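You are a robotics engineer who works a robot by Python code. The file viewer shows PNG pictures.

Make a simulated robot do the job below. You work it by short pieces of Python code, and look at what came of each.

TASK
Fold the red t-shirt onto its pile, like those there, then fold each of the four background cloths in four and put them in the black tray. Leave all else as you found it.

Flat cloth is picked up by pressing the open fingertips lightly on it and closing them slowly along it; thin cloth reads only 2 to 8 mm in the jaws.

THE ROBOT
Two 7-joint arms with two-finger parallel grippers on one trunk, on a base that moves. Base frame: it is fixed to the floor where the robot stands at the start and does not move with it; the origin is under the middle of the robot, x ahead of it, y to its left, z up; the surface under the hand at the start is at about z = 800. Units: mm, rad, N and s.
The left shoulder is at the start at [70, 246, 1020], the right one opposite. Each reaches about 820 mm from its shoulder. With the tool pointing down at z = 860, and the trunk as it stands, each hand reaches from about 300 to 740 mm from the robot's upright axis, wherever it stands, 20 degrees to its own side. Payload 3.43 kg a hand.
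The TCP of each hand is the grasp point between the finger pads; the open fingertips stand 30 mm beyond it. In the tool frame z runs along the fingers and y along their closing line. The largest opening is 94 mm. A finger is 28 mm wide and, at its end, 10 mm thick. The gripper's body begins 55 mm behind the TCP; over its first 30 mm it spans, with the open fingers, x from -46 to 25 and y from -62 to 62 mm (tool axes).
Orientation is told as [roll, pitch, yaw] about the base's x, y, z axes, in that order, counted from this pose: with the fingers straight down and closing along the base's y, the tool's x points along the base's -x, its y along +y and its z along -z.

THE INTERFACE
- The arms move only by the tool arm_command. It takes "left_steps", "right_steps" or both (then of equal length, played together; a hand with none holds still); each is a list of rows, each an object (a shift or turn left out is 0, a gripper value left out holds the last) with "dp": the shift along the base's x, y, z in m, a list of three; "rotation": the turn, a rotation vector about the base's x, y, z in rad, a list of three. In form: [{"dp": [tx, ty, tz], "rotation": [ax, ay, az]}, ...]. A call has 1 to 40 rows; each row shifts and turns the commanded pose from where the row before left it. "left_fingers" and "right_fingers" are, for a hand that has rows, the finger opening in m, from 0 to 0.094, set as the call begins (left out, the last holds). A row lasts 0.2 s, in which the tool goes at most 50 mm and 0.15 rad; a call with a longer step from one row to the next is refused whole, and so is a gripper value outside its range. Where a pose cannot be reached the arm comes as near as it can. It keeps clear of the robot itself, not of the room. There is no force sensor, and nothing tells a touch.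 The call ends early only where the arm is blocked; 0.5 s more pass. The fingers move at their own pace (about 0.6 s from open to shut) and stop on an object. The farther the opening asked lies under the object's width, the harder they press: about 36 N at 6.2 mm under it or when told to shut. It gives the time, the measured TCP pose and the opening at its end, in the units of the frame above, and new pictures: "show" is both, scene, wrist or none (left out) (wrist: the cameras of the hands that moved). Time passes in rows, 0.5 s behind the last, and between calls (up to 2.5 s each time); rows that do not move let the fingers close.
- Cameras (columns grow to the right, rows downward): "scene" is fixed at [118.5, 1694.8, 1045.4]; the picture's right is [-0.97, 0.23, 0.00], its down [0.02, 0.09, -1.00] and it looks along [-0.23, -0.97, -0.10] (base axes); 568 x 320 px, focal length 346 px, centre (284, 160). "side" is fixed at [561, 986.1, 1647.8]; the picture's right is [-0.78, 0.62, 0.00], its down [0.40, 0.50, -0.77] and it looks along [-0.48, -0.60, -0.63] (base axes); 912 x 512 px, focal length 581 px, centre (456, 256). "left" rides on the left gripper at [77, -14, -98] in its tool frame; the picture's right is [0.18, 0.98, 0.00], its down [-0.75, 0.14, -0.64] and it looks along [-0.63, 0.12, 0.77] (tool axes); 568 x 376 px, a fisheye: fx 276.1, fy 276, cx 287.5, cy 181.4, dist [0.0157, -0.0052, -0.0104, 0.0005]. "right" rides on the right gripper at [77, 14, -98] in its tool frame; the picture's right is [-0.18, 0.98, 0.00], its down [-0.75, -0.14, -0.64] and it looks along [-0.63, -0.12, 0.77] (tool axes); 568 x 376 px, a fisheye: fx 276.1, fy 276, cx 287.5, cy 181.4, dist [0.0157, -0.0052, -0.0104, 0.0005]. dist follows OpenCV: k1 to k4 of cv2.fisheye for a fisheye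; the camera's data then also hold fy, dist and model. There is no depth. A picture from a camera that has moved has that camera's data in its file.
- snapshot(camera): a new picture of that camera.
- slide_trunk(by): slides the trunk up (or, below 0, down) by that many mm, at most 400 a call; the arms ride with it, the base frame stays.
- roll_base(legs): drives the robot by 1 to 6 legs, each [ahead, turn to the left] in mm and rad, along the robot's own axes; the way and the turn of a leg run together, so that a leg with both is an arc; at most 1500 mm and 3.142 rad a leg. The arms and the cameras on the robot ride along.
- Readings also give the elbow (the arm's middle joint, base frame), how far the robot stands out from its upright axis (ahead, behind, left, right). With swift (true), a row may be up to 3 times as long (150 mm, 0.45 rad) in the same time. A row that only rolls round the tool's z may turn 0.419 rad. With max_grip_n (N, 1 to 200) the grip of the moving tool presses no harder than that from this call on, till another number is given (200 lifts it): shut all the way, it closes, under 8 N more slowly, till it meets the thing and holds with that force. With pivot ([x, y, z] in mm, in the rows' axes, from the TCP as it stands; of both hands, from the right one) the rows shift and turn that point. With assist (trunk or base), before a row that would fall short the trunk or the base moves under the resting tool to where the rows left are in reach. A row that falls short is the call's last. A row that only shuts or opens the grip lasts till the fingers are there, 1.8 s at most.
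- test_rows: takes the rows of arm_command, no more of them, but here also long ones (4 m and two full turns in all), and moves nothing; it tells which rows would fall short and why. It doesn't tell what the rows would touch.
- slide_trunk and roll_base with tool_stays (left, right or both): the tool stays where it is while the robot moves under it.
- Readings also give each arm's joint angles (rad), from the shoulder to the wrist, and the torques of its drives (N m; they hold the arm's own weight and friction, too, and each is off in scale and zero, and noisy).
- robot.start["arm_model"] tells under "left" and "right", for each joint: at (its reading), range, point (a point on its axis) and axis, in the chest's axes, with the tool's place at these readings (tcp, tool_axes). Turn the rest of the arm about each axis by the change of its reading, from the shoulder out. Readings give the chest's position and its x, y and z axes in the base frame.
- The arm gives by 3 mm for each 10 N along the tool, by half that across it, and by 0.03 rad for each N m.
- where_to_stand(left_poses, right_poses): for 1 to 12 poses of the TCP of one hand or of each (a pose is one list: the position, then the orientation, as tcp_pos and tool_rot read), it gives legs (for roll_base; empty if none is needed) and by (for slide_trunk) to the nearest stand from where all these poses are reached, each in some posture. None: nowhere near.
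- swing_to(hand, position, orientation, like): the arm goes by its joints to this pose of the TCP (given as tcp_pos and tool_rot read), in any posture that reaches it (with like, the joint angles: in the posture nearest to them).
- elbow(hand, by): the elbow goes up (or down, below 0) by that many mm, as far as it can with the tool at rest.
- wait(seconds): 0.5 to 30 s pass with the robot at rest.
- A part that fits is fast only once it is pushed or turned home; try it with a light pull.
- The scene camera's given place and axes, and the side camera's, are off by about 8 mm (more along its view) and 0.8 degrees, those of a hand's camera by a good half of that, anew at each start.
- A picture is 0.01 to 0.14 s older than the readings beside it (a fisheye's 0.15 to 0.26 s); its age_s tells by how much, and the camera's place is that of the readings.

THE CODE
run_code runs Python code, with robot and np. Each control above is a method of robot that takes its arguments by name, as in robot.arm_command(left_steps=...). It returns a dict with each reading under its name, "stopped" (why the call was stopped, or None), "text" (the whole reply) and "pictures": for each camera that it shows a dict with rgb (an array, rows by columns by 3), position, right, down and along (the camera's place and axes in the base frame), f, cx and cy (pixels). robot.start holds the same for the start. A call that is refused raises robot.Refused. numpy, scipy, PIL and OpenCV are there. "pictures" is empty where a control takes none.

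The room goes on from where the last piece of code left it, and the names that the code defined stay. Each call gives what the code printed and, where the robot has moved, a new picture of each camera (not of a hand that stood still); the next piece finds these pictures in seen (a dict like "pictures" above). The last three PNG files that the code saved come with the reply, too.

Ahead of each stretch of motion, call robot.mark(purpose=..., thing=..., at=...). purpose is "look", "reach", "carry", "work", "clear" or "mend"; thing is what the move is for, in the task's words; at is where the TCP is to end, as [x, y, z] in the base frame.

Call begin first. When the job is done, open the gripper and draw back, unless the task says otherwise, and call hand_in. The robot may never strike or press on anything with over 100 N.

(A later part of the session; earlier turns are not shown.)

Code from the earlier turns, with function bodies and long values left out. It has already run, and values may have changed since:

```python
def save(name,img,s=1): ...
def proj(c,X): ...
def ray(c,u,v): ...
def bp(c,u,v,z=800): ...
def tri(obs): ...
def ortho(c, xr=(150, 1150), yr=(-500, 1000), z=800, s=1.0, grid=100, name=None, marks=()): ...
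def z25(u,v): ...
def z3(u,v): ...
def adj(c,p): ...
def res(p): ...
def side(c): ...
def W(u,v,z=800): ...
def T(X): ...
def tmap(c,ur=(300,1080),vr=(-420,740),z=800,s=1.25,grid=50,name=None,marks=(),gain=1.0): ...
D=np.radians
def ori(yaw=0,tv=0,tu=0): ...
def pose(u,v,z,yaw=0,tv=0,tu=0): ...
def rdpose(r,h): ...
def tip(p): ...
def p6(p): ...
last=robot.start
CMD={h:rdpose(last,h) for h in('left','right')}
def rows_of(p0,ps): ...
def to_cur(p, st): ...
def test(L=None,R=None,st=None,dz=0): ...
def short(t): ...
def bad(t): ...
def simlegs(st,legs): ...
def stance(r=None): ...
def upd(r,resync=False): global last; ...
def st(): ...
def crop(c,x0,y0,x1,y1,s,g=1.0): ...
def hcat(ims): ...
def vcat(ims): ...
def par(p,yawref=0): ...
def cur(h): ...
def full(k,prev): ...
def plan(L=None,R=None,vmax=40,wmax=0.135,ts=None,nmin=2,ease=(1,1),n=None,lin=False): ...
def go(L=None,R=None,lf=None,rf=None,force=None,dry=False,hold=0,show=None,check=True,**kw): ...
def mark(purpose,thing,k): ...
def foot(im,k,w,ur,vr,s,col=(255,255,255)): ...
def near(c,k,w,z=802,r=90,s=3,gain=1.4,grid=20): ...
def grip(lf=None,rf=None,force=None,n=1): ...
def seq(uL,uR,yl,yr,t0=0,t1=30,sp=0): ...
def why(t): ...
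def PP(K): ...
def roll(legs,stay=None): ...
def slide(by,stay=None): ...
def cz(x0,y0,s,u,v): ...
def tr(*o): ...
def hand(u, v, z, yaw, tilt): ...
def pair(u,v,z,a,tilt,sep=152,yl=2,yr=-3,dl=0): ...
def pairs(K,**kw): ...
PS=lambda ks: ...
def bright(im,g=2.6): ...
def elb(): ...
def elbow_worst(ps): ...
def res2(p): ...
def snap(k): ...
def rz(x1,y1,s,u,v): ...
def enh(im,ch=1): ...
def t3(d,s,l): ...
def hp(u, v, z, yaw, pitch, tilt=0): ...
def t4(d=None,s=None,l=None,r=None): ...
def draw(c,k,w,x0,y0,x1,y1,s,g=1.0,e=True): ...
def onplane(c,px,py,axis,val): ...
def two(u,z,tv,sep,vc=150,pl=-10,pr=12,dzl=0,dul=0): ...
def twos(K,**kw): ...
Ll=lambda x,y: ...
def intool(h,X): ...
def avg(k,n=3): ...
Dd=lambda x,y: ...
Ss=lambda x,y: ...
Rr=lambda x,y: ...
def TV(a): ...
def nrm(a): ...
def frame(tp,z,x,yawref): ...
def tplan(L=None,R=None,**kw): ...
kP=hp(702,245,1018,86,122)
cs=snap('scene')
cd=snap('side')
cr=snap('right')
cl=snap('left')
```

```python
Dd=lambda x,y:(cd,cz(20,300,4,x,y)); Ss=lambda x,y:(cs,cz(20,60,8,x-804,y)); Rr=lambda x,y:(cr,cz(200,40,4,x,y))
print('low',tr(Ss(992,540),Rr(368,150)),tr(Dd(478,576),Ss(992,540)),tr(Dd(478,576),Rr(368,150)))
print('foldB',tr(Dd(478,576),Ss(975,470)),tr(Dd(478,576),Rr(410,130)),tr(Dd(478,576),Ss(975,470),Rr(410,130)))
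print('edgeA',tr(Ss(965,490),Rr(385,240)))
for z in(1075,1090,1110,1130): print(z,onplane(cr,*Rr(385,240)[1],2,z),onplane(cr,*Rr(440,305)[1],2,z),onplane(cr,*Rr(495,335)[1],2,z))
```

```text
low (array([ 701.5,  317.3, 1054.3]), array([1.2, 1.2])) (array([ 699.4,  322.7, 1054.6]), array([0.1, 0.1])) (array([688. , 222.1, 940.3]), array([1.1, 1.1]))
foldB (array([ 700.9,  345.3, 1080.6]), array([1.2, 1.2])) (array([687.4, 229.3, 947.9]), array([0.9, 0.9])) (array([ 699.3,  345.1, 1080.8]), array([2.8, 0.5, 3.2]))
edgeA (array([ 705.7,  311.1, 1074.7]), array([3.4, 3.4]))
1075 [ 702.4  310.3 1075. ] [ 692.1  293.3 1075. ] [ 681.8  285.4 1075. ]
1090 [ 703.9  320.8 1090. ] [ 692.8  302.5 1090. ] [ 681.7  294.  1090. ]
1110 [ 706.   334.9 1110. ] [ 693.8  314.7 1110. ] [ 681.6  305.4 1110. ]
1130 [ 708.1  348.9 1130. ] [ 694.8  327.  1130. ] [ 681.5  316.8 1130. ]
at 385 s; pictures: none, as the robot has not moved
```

```python
kR=hp(696,333,1070,88,121)
print(tplan(None,[hp(698,290,1043,87,121),kR]))
mark('reach','blue background cloth',kR)
go(None,[hp(698,290,1043,87,121),kR],vmax=28); st(); elb()
cs=snap('scene'); cd=snap('side'); cr=snap('right')
save('a.png',hcat([crop(cd,40,350,220,500,4,1.6),crop(cs,20,90,80,160,9,1.5),crop(cr,210,60,390,245,3.5,1.8)]))
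```

```text
('every row is in reach', -204)
left tip [ 675.7  299.  1353.3] cmd [ 675.  300. 1350.] rot err 0.003 grip 7.9 q [ 2.44  0.52  1.44  1.44  1.27  2.56 -0.23]
right tip [ 696.3  335.6 1072.2] cmd [ 696.  333. 1070.] rot err 0.005 grip 43.9 q [ 0.44  0.26  2.16  1.56  0.02 -0.79 -2.1 ]
stance [271.5  131.25   0.12] chest z 1227.3 stopped None t 386.2
elbows [ 470.  519. 1425.] [ 508. -135.  970.]
at 386 s; pictures: scene, right, side, a.png
```

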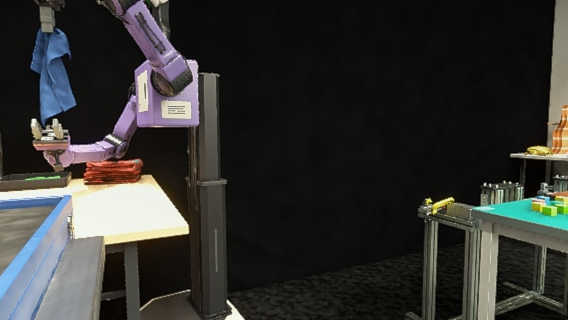

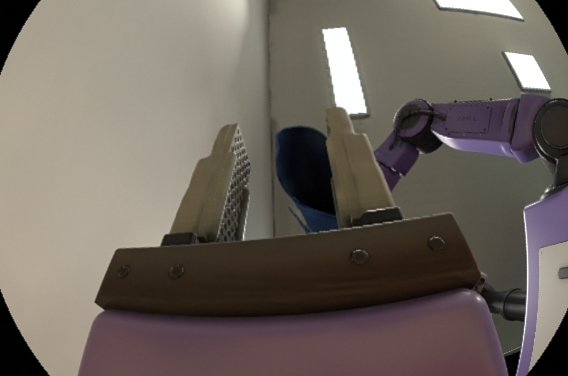

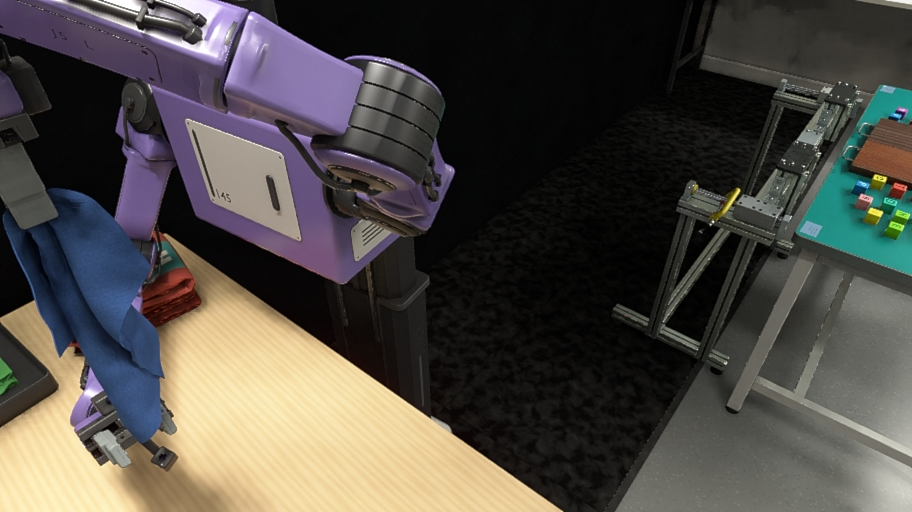

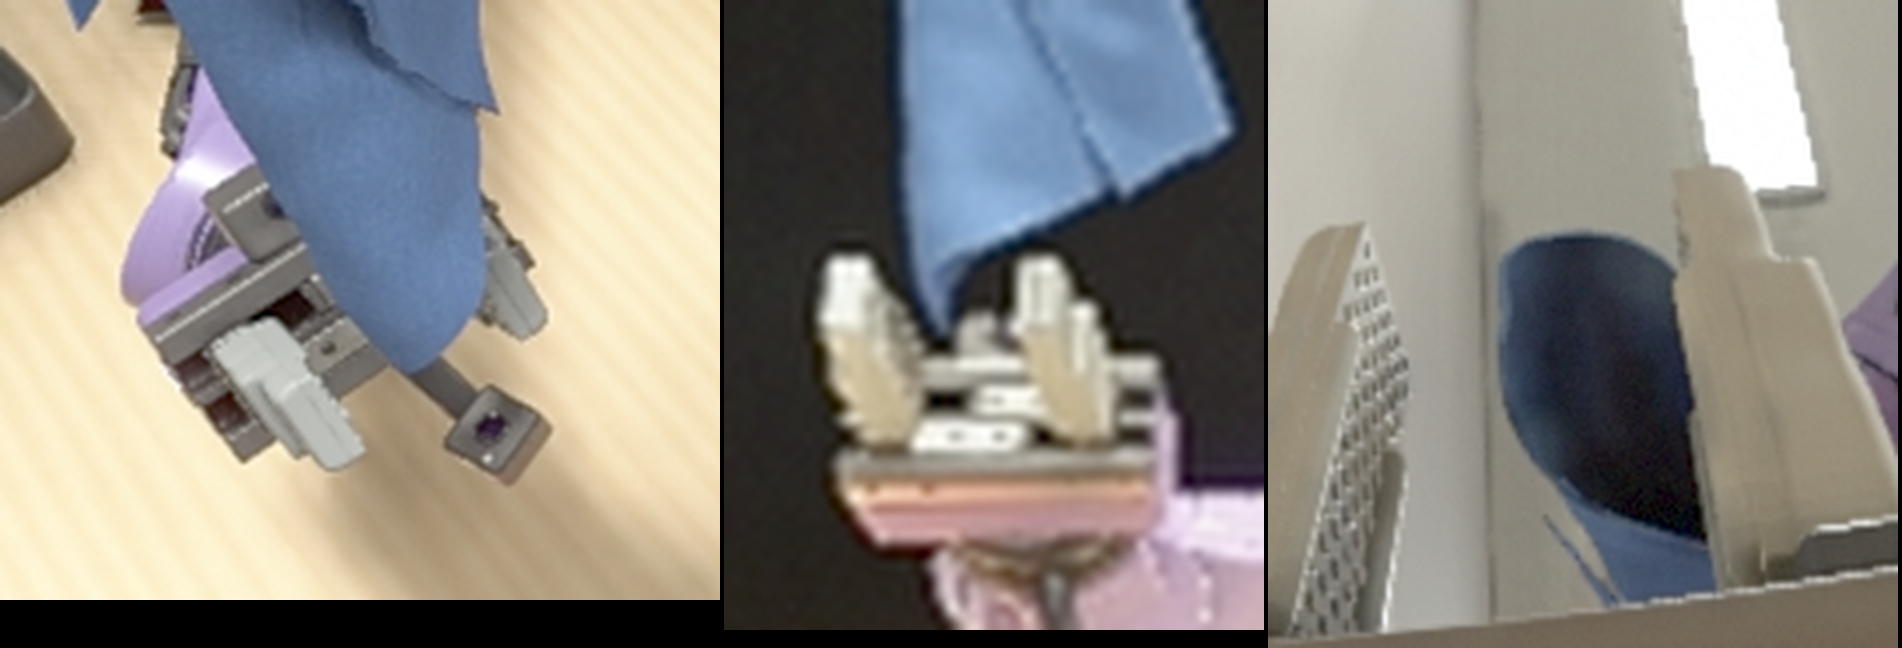

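```python
X,e=tr((cs,cz(20,90,9,942-724,340)),(cr,cz(210,60,3.5,1505-1268,385))); print(X,e,intool('right',X))
grip(None,0,40,n=2); print(last['right_grip_width'])
R1=[hp(690,260,1140,89,75),hp(680,185,1205,90,25)]
L1=[hp(690,375,1305,165,-3),hp(700,410,1225,145,-12)]
R2=[hp(676,165,1215,90,0),hp(675,155,1218,90,-18)]
L2=[hp(700,440,1150,118,-45),hp(700,420,1060,95,-70)]
pl=plan(L1,R1); print([round(np.linalg.norm(a[:3]-b[:3])) for a,b in zip(pl['left'][2],pl['right'][2])])
t=tplan(L1+L2,R1+R2); print(t)
if 'fall short' not in t[0] and t[1]>-366 and last['right_grip_width']>1.2:
    mark('carry','blue background cloth',R1[-1])
    go(L1,R1,vmax=45); elb()
    mark('reach','blue background cloth',L2[-1])
    go(L2,R2,lf=56,vmax=45,hold=6); st(); elb()
    cs=snap('scene'); cd=snap('side'); cl=snap('left'); cr=snap('right')
    save('a.png',hcat([crop(cd,20,230,240,512,3.2,1.6),crop(cs,20,60,100,205,6,1.5)]))
    save('b.png',hcat([crop(cr,190,0,390,200,4,1.6),crop(cl,190,0,410,200,4,1.9)]))
```

```text
[ 698.9  311.  1053.9] [0.6 0.6] [ 3.2 -3.4 -0.4]
1.9
[275, 261, 244, 230, 218, 209, 202, 198, 196, 198, 201, 208, 216, 223, 227]
('every row is in reach', -279)
elbows [ 421.  636. 1325.] [ 487. -175. 1481.]
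left tip [ 699.9  420.1 1064.2] cmd [ 700.  420. 1060.] rot err 0.006 grip 55.7 q [ 1.65  1.38  1.24  1.73  2.44  1.4  -2.12]
right tip [ 673.5  156.4 1219.7] cmd [ 675.  155. 1218.] rot err 0.006 grip 1.9 q [ 2.76 -0.07  0.84  1.53  0.2  -1.92  0.08]
stance [271.5  131.25   0.12] chest z 1227.7 stopped None t 394.9
elbows [ 361.  672. 1225.] [ 490.  -49. 1487.]
at 395 s; pictures: scene, right, left, side, a.png, b.png
```

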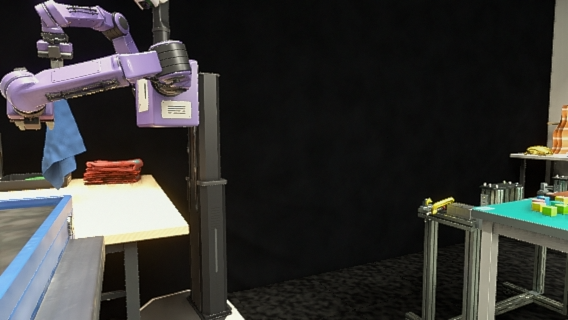

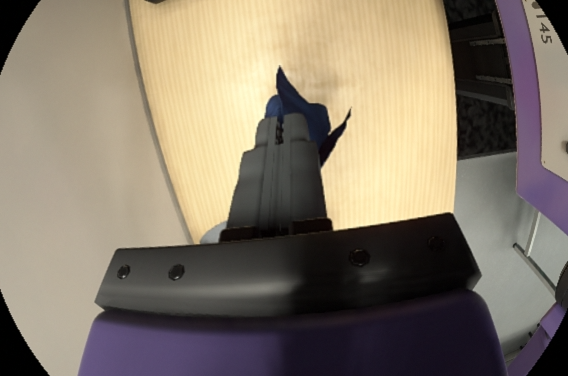

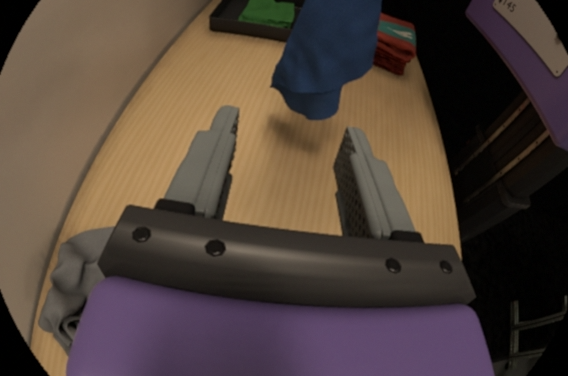

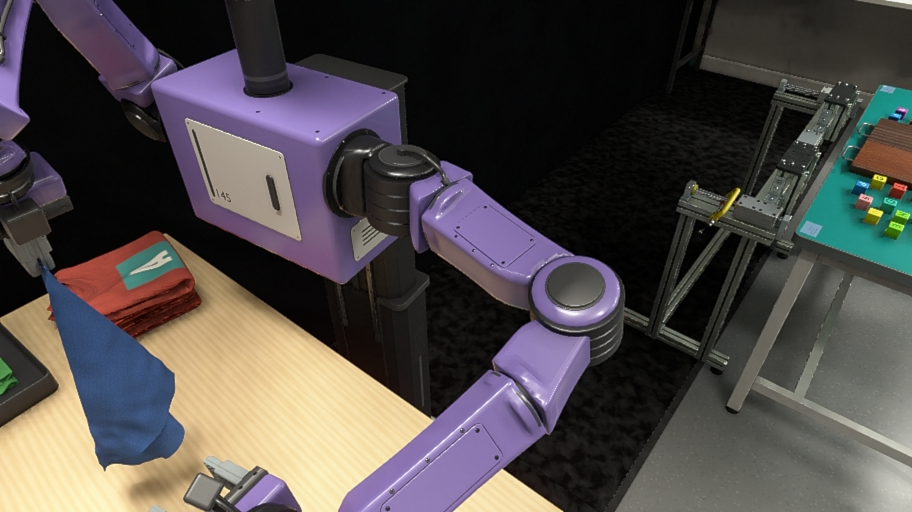

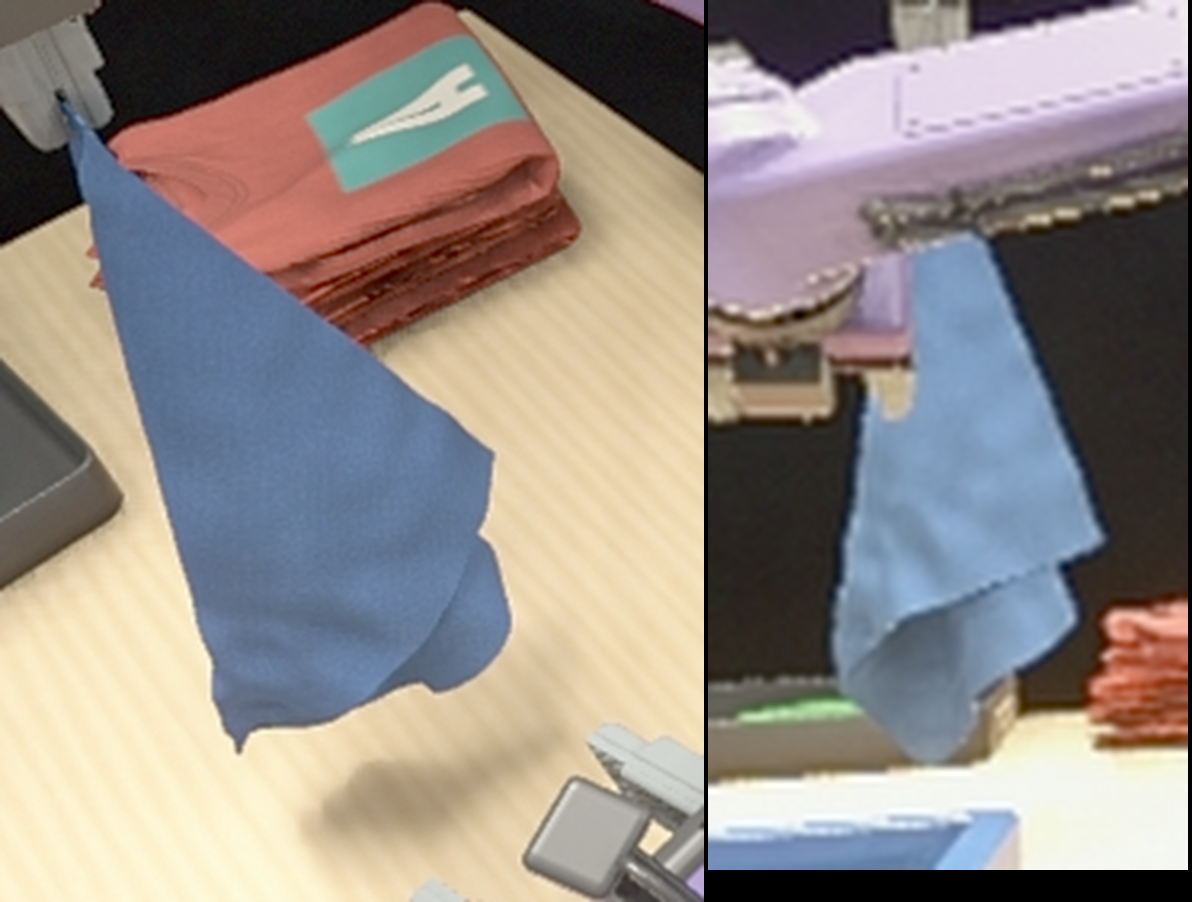

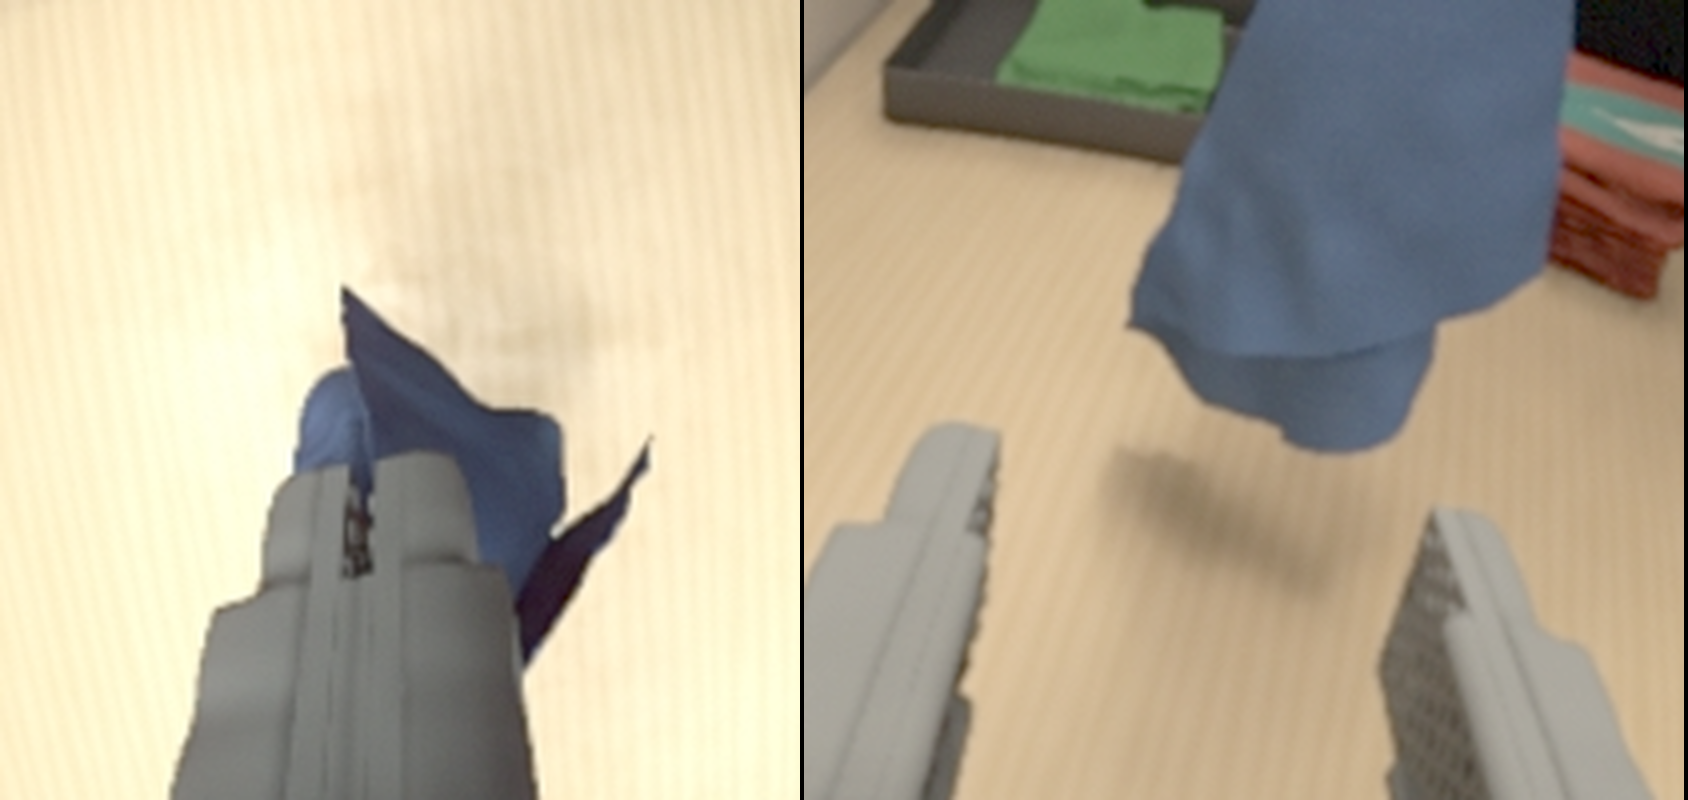

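```python
cs=snap('scene'); cd=snap('side'); cl=snap('left'); cr=snap('right')
save('a.png',hcat([crop(cd,20,230,240,512,3.2,1.6),crop(cs,20,60,100,205,6,1.5)]))
save('b.png',hcat([crop(cr,190,0,390,200,4,1.6),crop(cl,190,0,410,200,4,1.9)]))
```

```text
at 398 s; pictures: a.png, b.png
```

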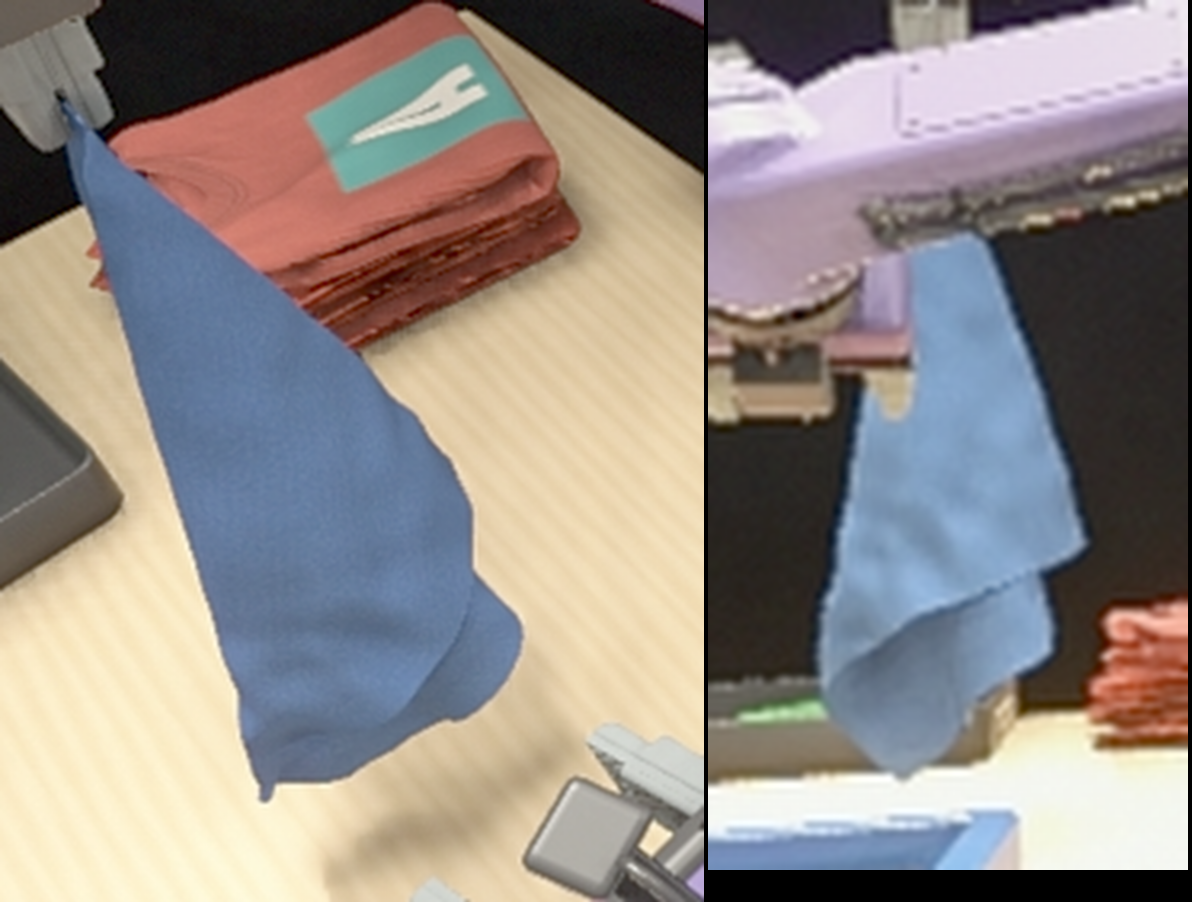

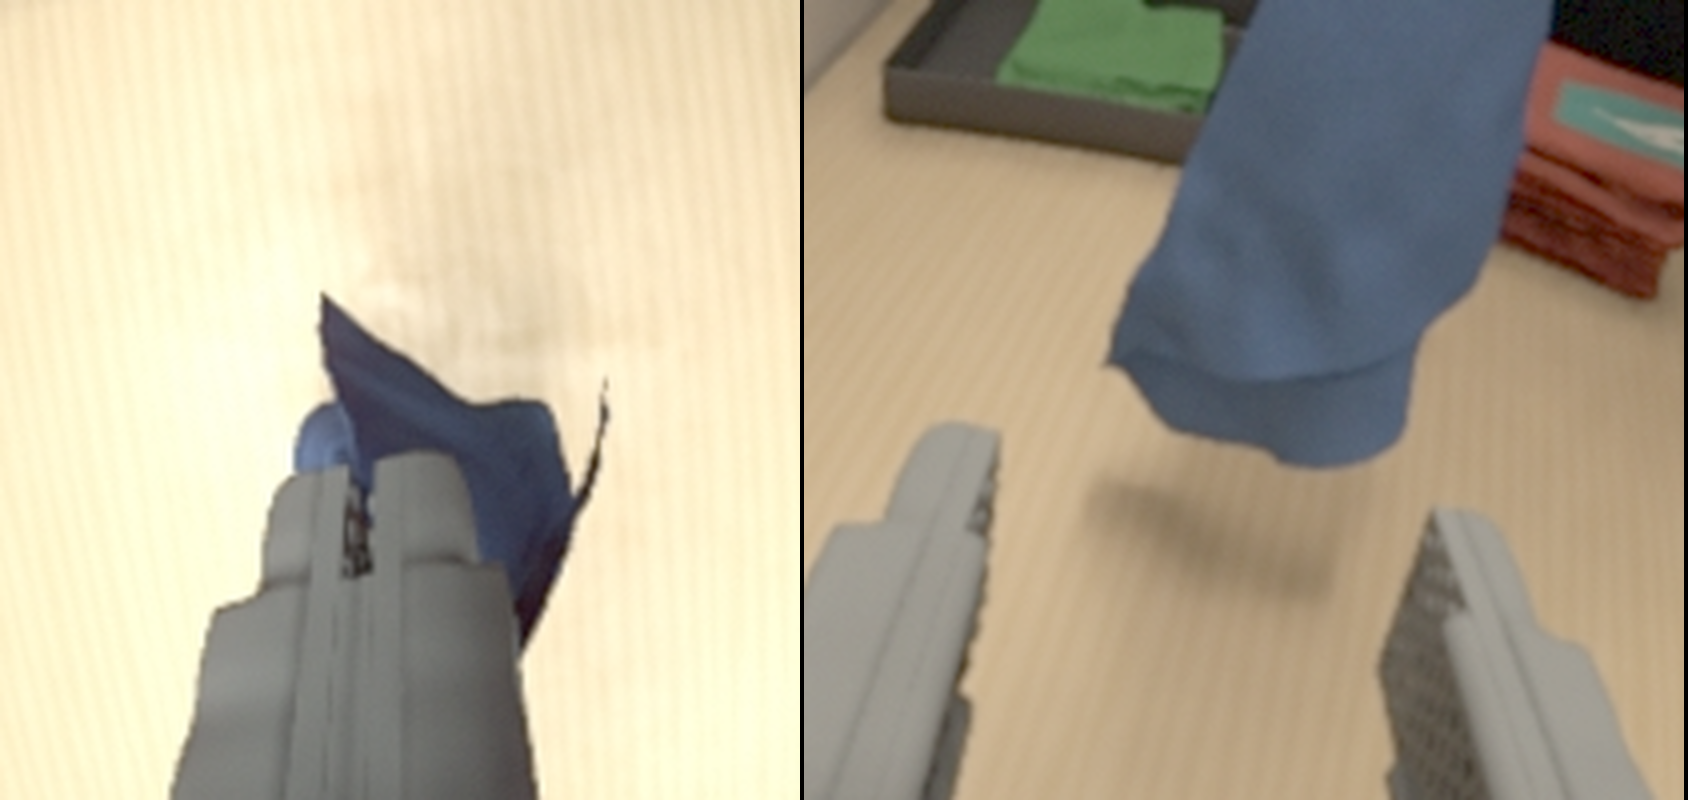

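```python
R3=[hp(668,162,1218,30,-18),hp(660,170,1218,-30,-18)]
L3=[hp(665,370,1030,108,-71),hp(635,312,1005,120,-72)]
t=tplan(L3,R3); print(t)
if 'fall short' not in t[0] and t[1]>-366:
    mark('reach','blue background cloth',hp(695,200,990,120,-72))
    go(L3,R3,wmax=0.12,hold=8); st(); elb()
    cs=snap('scene'); cd=snap('side'); cl=snap('left'); cr=snap('right')
    save('a.png',hcat([crop(cd,20,230,240,512,3.2,1.6),crop(cs,20,60,100,205,6,1.5)]))
    save('b.png',hcat([crop(cr,190,0,390,200,4,1.6),crop(cl,190,0,410,200,4,1.9)]))
```

```text
('every row is in reach', -176)
left tip [ 635.7  310.5 1008.3] cmd [ 635.  312. 1005.] rot err 0.005 grip 55.7 q [ 1.52  1.63  1.06  2.39  2.76  0.36 -1.92]
right tip [ 659.9  172.3 1219.8] cmd [ 660.  170. 1218.] rot err 0.007 grip 1.9 q [ 2.81  0.07  0.65  1.64  0.55 -1.65  1.75]
stance [271.5  131.25   0.12] chest z 1227.8 stopped None t 405.5
elbows [ 281.  672. 1211.] [ 484.  -92. 1491.]
at 406 s; pictures: scene, right, left, side, a.png, b.png
```

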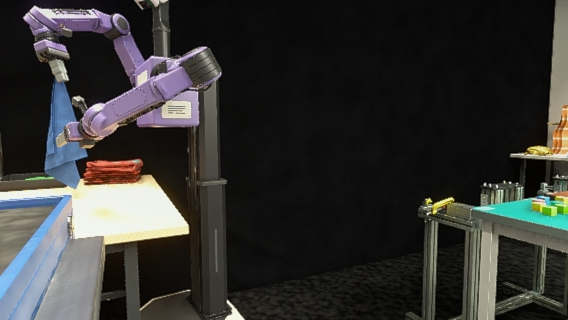

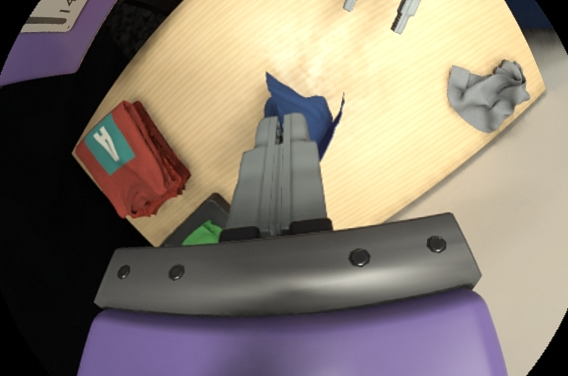

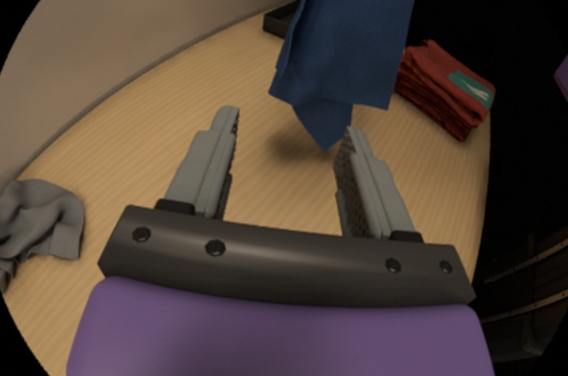

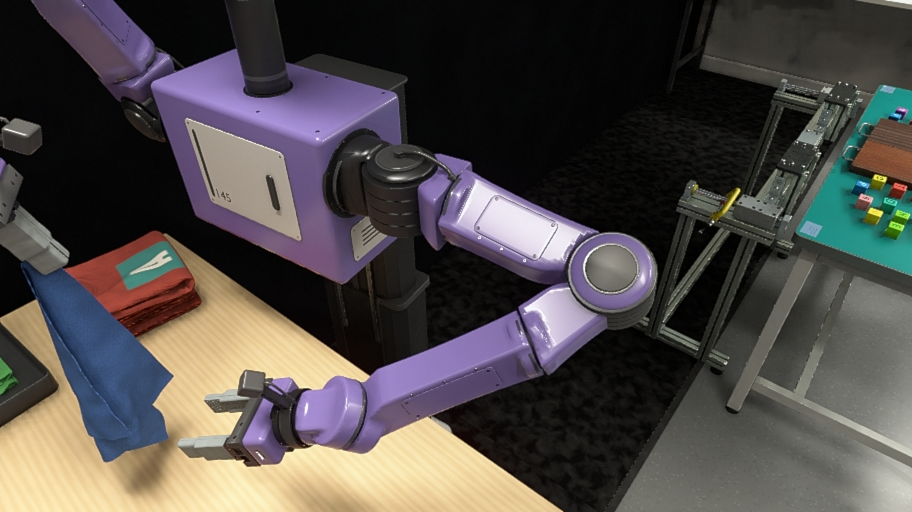

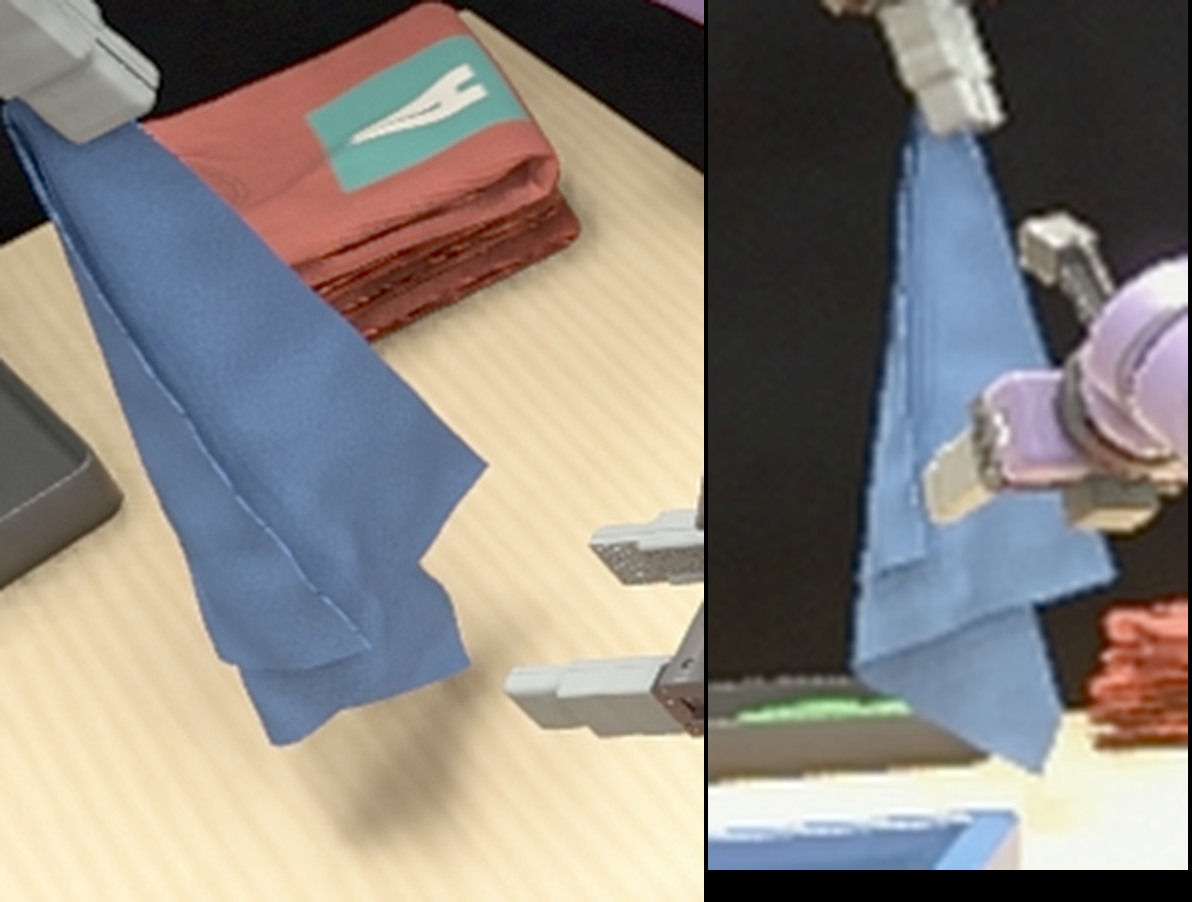

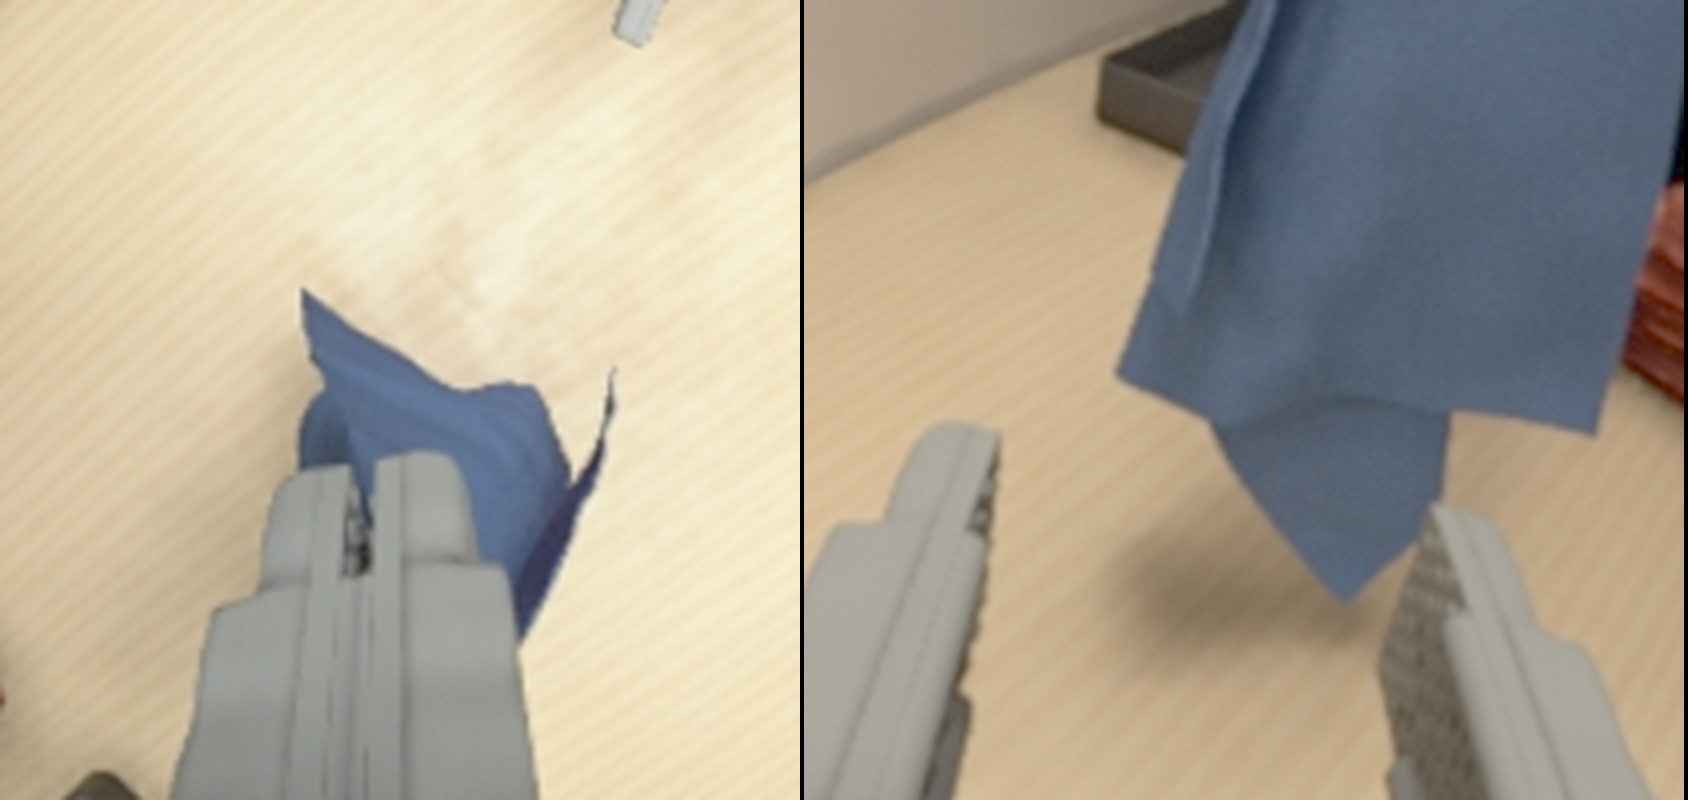

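```python
Dd=lambda x,y:(cd,cz(20,230,3.2,x,y)); Ss=lambda x,y:(cs,cz(20,60,6,x-708,y)); Rr=lambda x,y:(cr,cz(190,0,4,x,y)); Ll=lambda x,y:(cl,cz(190,0,4,x-804,y))
print('A',tr(Dd(370,648),Ss(925,557),Rr(613,368),Ll(1183,312)))
print('hem',tr(Dd(220,660),Ss(862,578)),tr(Dd(290,668),Ss(885,572)))
print('edge',tr(Dd(240,497),Ss(915,440)))
print('B',tr(Dd(488,464),Ss(1116,578),Rr(303,290),Ll(1596,435)))
print('low',tr(Dd(470,662),Ss(1043,772),Ll(1347,602)))
cs=snap('scene'); cd=snap('side'); cl=snap('left'); cr=snap('right')
save('a.png',hcat([crop(cd,20,230,240,512,3.2,1.6),crop(cs,20,60,100,205,6,1.5)]))
save('b.png',hcat([crop(cr,190,0,390,200,4,1.6),crop(cl,190,0,410,200,4,1.9)]))
```

```text
A (array([686.4, 227.5, 971.8]), array([2.3, 3.4, 3.2, 3.1]))
hem (array([724.2, 169.1, 955.1]), array([0.9, 0.9])) (array([708.1, 200.9, 960. ]), array([1., 1.]))
edge (array([ 690.1,  179.8, 1035.6]), array([1.5, 1.5]))
B (array([597.1, 158.7, 950.9]), array([0.4, 2.2, 0.9, 2.5]))
low (array([641.6, 147.5, 831.3]), array([0.2, 0.7, 0.9]))
at 406 s; pictures: a.png, b.png
```

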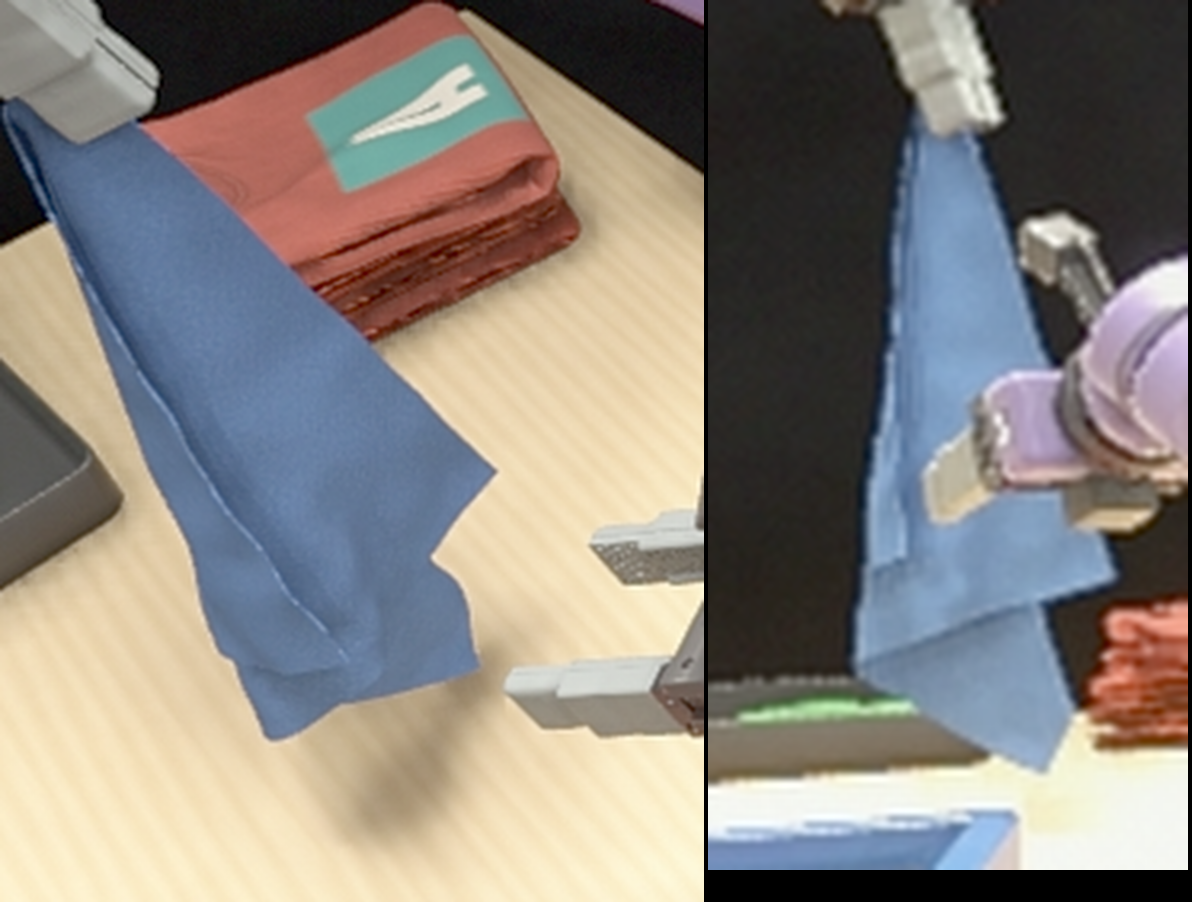

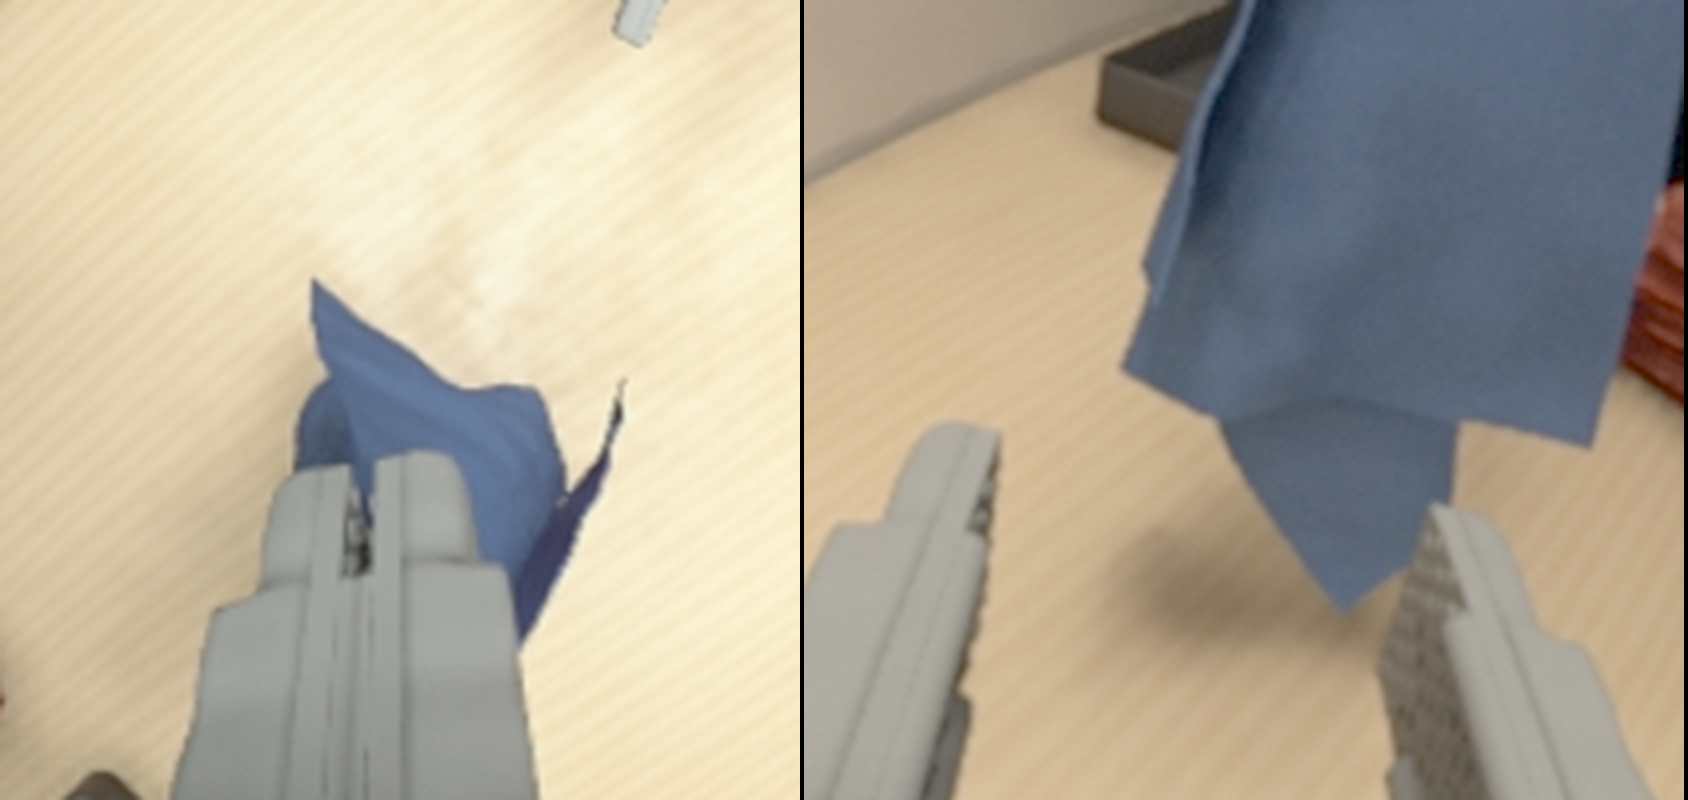

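```python
kL=hp(704,207,971,121,-74); d=np.array([np.cos(D(121)),np.sin(D(121))])
Lk=[hp(704+55*d[0],207+55*d[1],986,121,-74),kL]
mark('reach','blue background cloth',kL)
go(Lk,None,lf=48,vmax=32); st(); elb()
cs=snap('scene'); cd=snap('side'); cl=snap('left'); cr=snap('right')
save('a.png',hcat([crop(cd,60,340,220,480,4,1.6),crop(cr,270,50,390,170,5,1.6),crop(cl,190,40,410,220,3.5,1.9)]))
```

```text
rows 5 left hand would fall short: row 4, 5 (row 4: joint 1, 2 at its end (1 is at the shoulder); short by 9.0 mm and 0.0 rad; another posture of the arm reaches the last pose; with assist the robot looks for a place from which the rows are in reach)
Traceback (most recent call last):
  File "code172", line 4, in <module>
    go(Lk,None,lf=48,vmax=32); st(); elb()
    ~~^^^^^^^^^^^^^^^^^^^^^^^
  File "code15", line 46, in go
    raise RuntimeError('not in reach')
RuntimeError: not in reach
at 406 s; pictures: scene, side
```

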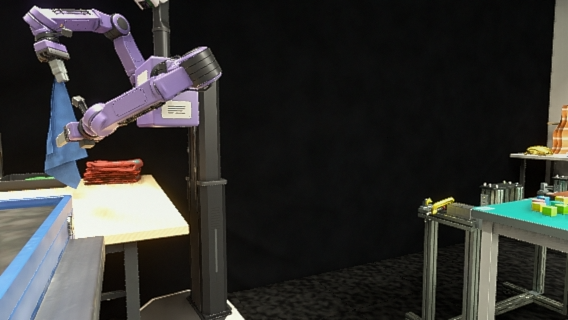

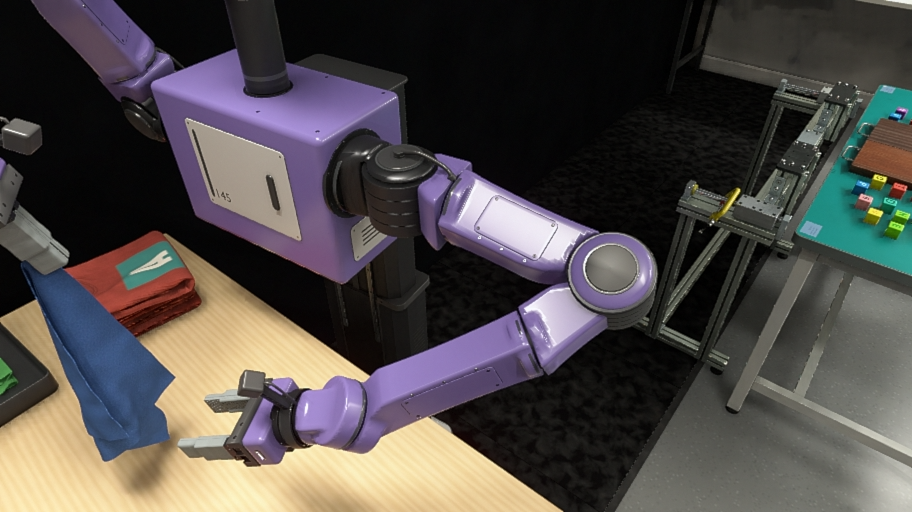

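```python
print([ (j['range']) for j in robot.start['arm_model']['left']['joints']] if 'joints' in robot.start['arm_model']['left'] else robot.start['arm_model']['left'])
for vm in(32,20,12):
    for yaw,pit in((121,-74),(110,-74),(110,-85),(121,-85),(100,-74)):
        kL=hp(704,207,971,yaw,pit); d=np.array([np.cos(D(yaw)),np.sin(D(yaw))])
        Lk=[hp(704+55*d[0],207+55*d[1],971+55*np.cos(D(pit)),yaw,pit),kL]
        print(vm,yaw,pit,tplan(Lk,None,vmax=vm)[0][:130])
```

```text
{'at': [2.95816, -0.12392, -0.62937, 1.8511, 0.63652, -1.44653, -0.27088], 'range': [[-1.15192, 2.96706], [-0.40143, 2.56563], [-2.56563, 2.56563], [0.03491, 2.51327], [-2.86234, 2.86234], [-2.86234, 2.86234], [-3.00197, 3.00197]], 'point': [[69.9, 176.9, -2.9], [69.9, 246.2, -2.9], [85.6, 235.4, 81.9], [146.2, 227.7, 277.4], [235.8, 292.7, 267.9], [401.0, 428.1, 189.9], [401.0, 428.1, 134.9]], 'axis': [[0.0, -1.0, -0.0001], [-0.9833, 0.0, 0.1822], [-0.1808, 0.1237, -0.9757], [-0.5605, 0.8022, 0.2056], [-0.7266, -0.5955, 0.3428], [0.2315, -0.8344, 0.5001], [-0.0003, -0.0001, 1.0]], 'slides': [False, False, False, False, False, False, False], 'tcp': [401.1, 428.1, -0.1], 'tool_axes': [[-1.0, 0.0001, -0.0003], [0.0001, 1.0, 0.0001], [0.0003, 0.0001, -1.0]]}
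32 121 -74 left hand would fall short: row 4, 5 (row 4: joint 1, 2 at its end (1 is at the shoulder); short by 9.0 mm and 0.0 rad; another po
32 110 -74 every row is in reach
32 110 -85 left hand would fall short: row 4, 5, 6 (row 4: joint 1, 2 at its end (1 is at the shoulder); short by 19.0 mm and 0.0 rad; anothe
32 121 -85 left hand would fall short: row 6 (row 6: joint 1, 2 at its end (1 is at the shoulder); short by 12.0 mm and 0.0 rad; another post
32 100 -74 every row is in reach
20 121 -74 left hand would fall short: row 7, 8, 9 (row 7: joint 1, 2 at its end (1 is at the shoulder); short by 7.0 mm and 0.0 rad; another
20 110 -74 every row is in reach
20 110 -85 left hand would fall short: row 6, 7, 8, 9, 10 (row 6: joint 1, 2 at its end (1 is at the shoulder); short by 13.0 mm and 0.0 rad;
20 121 -85 left hand would fall short: row 8, 9 (row 8: joint 1, 2 at its end (1 is at the shoulder); short by 3.0 mm and 0.0 rad; another po
20 100 -74 every row is in reach
12 121 -74 left hand would fall short: row 11, 12, 13 (row 11: joint 1, 2 at its end (1 is at the shoulder); short by 13.0 mm and 0.0 rad; an
12 110 -74 every row is in reach
12 110 -85 left hand would fall short: row 9, 10, 11, 12, 13, 15 (row 9: joint 1, 2 at its end (1 is at the shoulder); short by 10.0 mm and 0
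12 121 -85 left hand would fall short: row 13, 14 (row 13: joint 1, 2 at its end (1 is at the shoulder); short by 6.0 mm and 0.0 rad; another
12 100 -74 every row is in reach
at 406 s; pictures: scene, side
```

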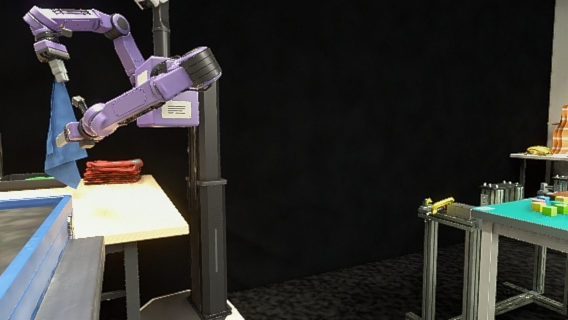

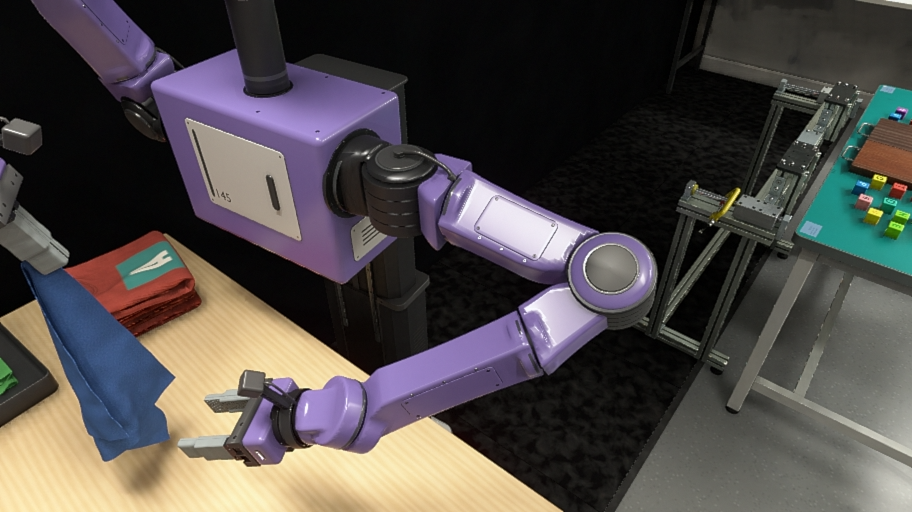

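```python
kL=hp(703,206,971,110,-74); d=np.array([np.cos(D(110)),np.sin(D(110))])
Lk=[hp(703+55*d[0],206+55*d[1],986,110,-74),kL]
Ls=[hp(755,265,1030,100,-48),hp(820,292,1108,90,-12)]
L4,R4=twos([(755,1072,3,262),(670,1035,10,262),(602,975,18,262),(562,925,25,262),(655,868,35,262),(730,817,40,262)],vc=160,pl=-12,pr=10)
t=tplan(Lk+Ls+L4,None); print(t)
if 'fall short' not in t[0]:
    go(Lk,None,lf=48,vmax=28); st(); elb()
    cs=snap('scene'); cd=snap('side'); cl=snap('left'); cr=snap('right')
    save('a.png',hcat([crop(cd,60,340,220,480,4,1.6),crop(cr,270,50,390,170,5,1.6),crop(cl,190,40,410,220,3.5,1.9)]))
```

```text
('every row is in reach', None)
left tip [701.7 205.9 972.5] cmd [703. 206. 971.] rot err 0.003 grip 47.9 q [ 1.05  1.08  1.54  2.06  2.65  0.33 -1.78]
right tip [ 659.9  172.2 1219.8] cmd [ 660.  170. 1218.] rot err 0.007 grip 1.9 q [ 2.81  0.07  0.65  1.64  0.55 -1.66  1.75]
stance [271.5  131.25   0.12] chest z 1227.4 stopped None t 407.9
elbows [ 417.  641. 1146.] [ 484.  -92. 1491.]
at 408 s; pictures: scene, left, side
```

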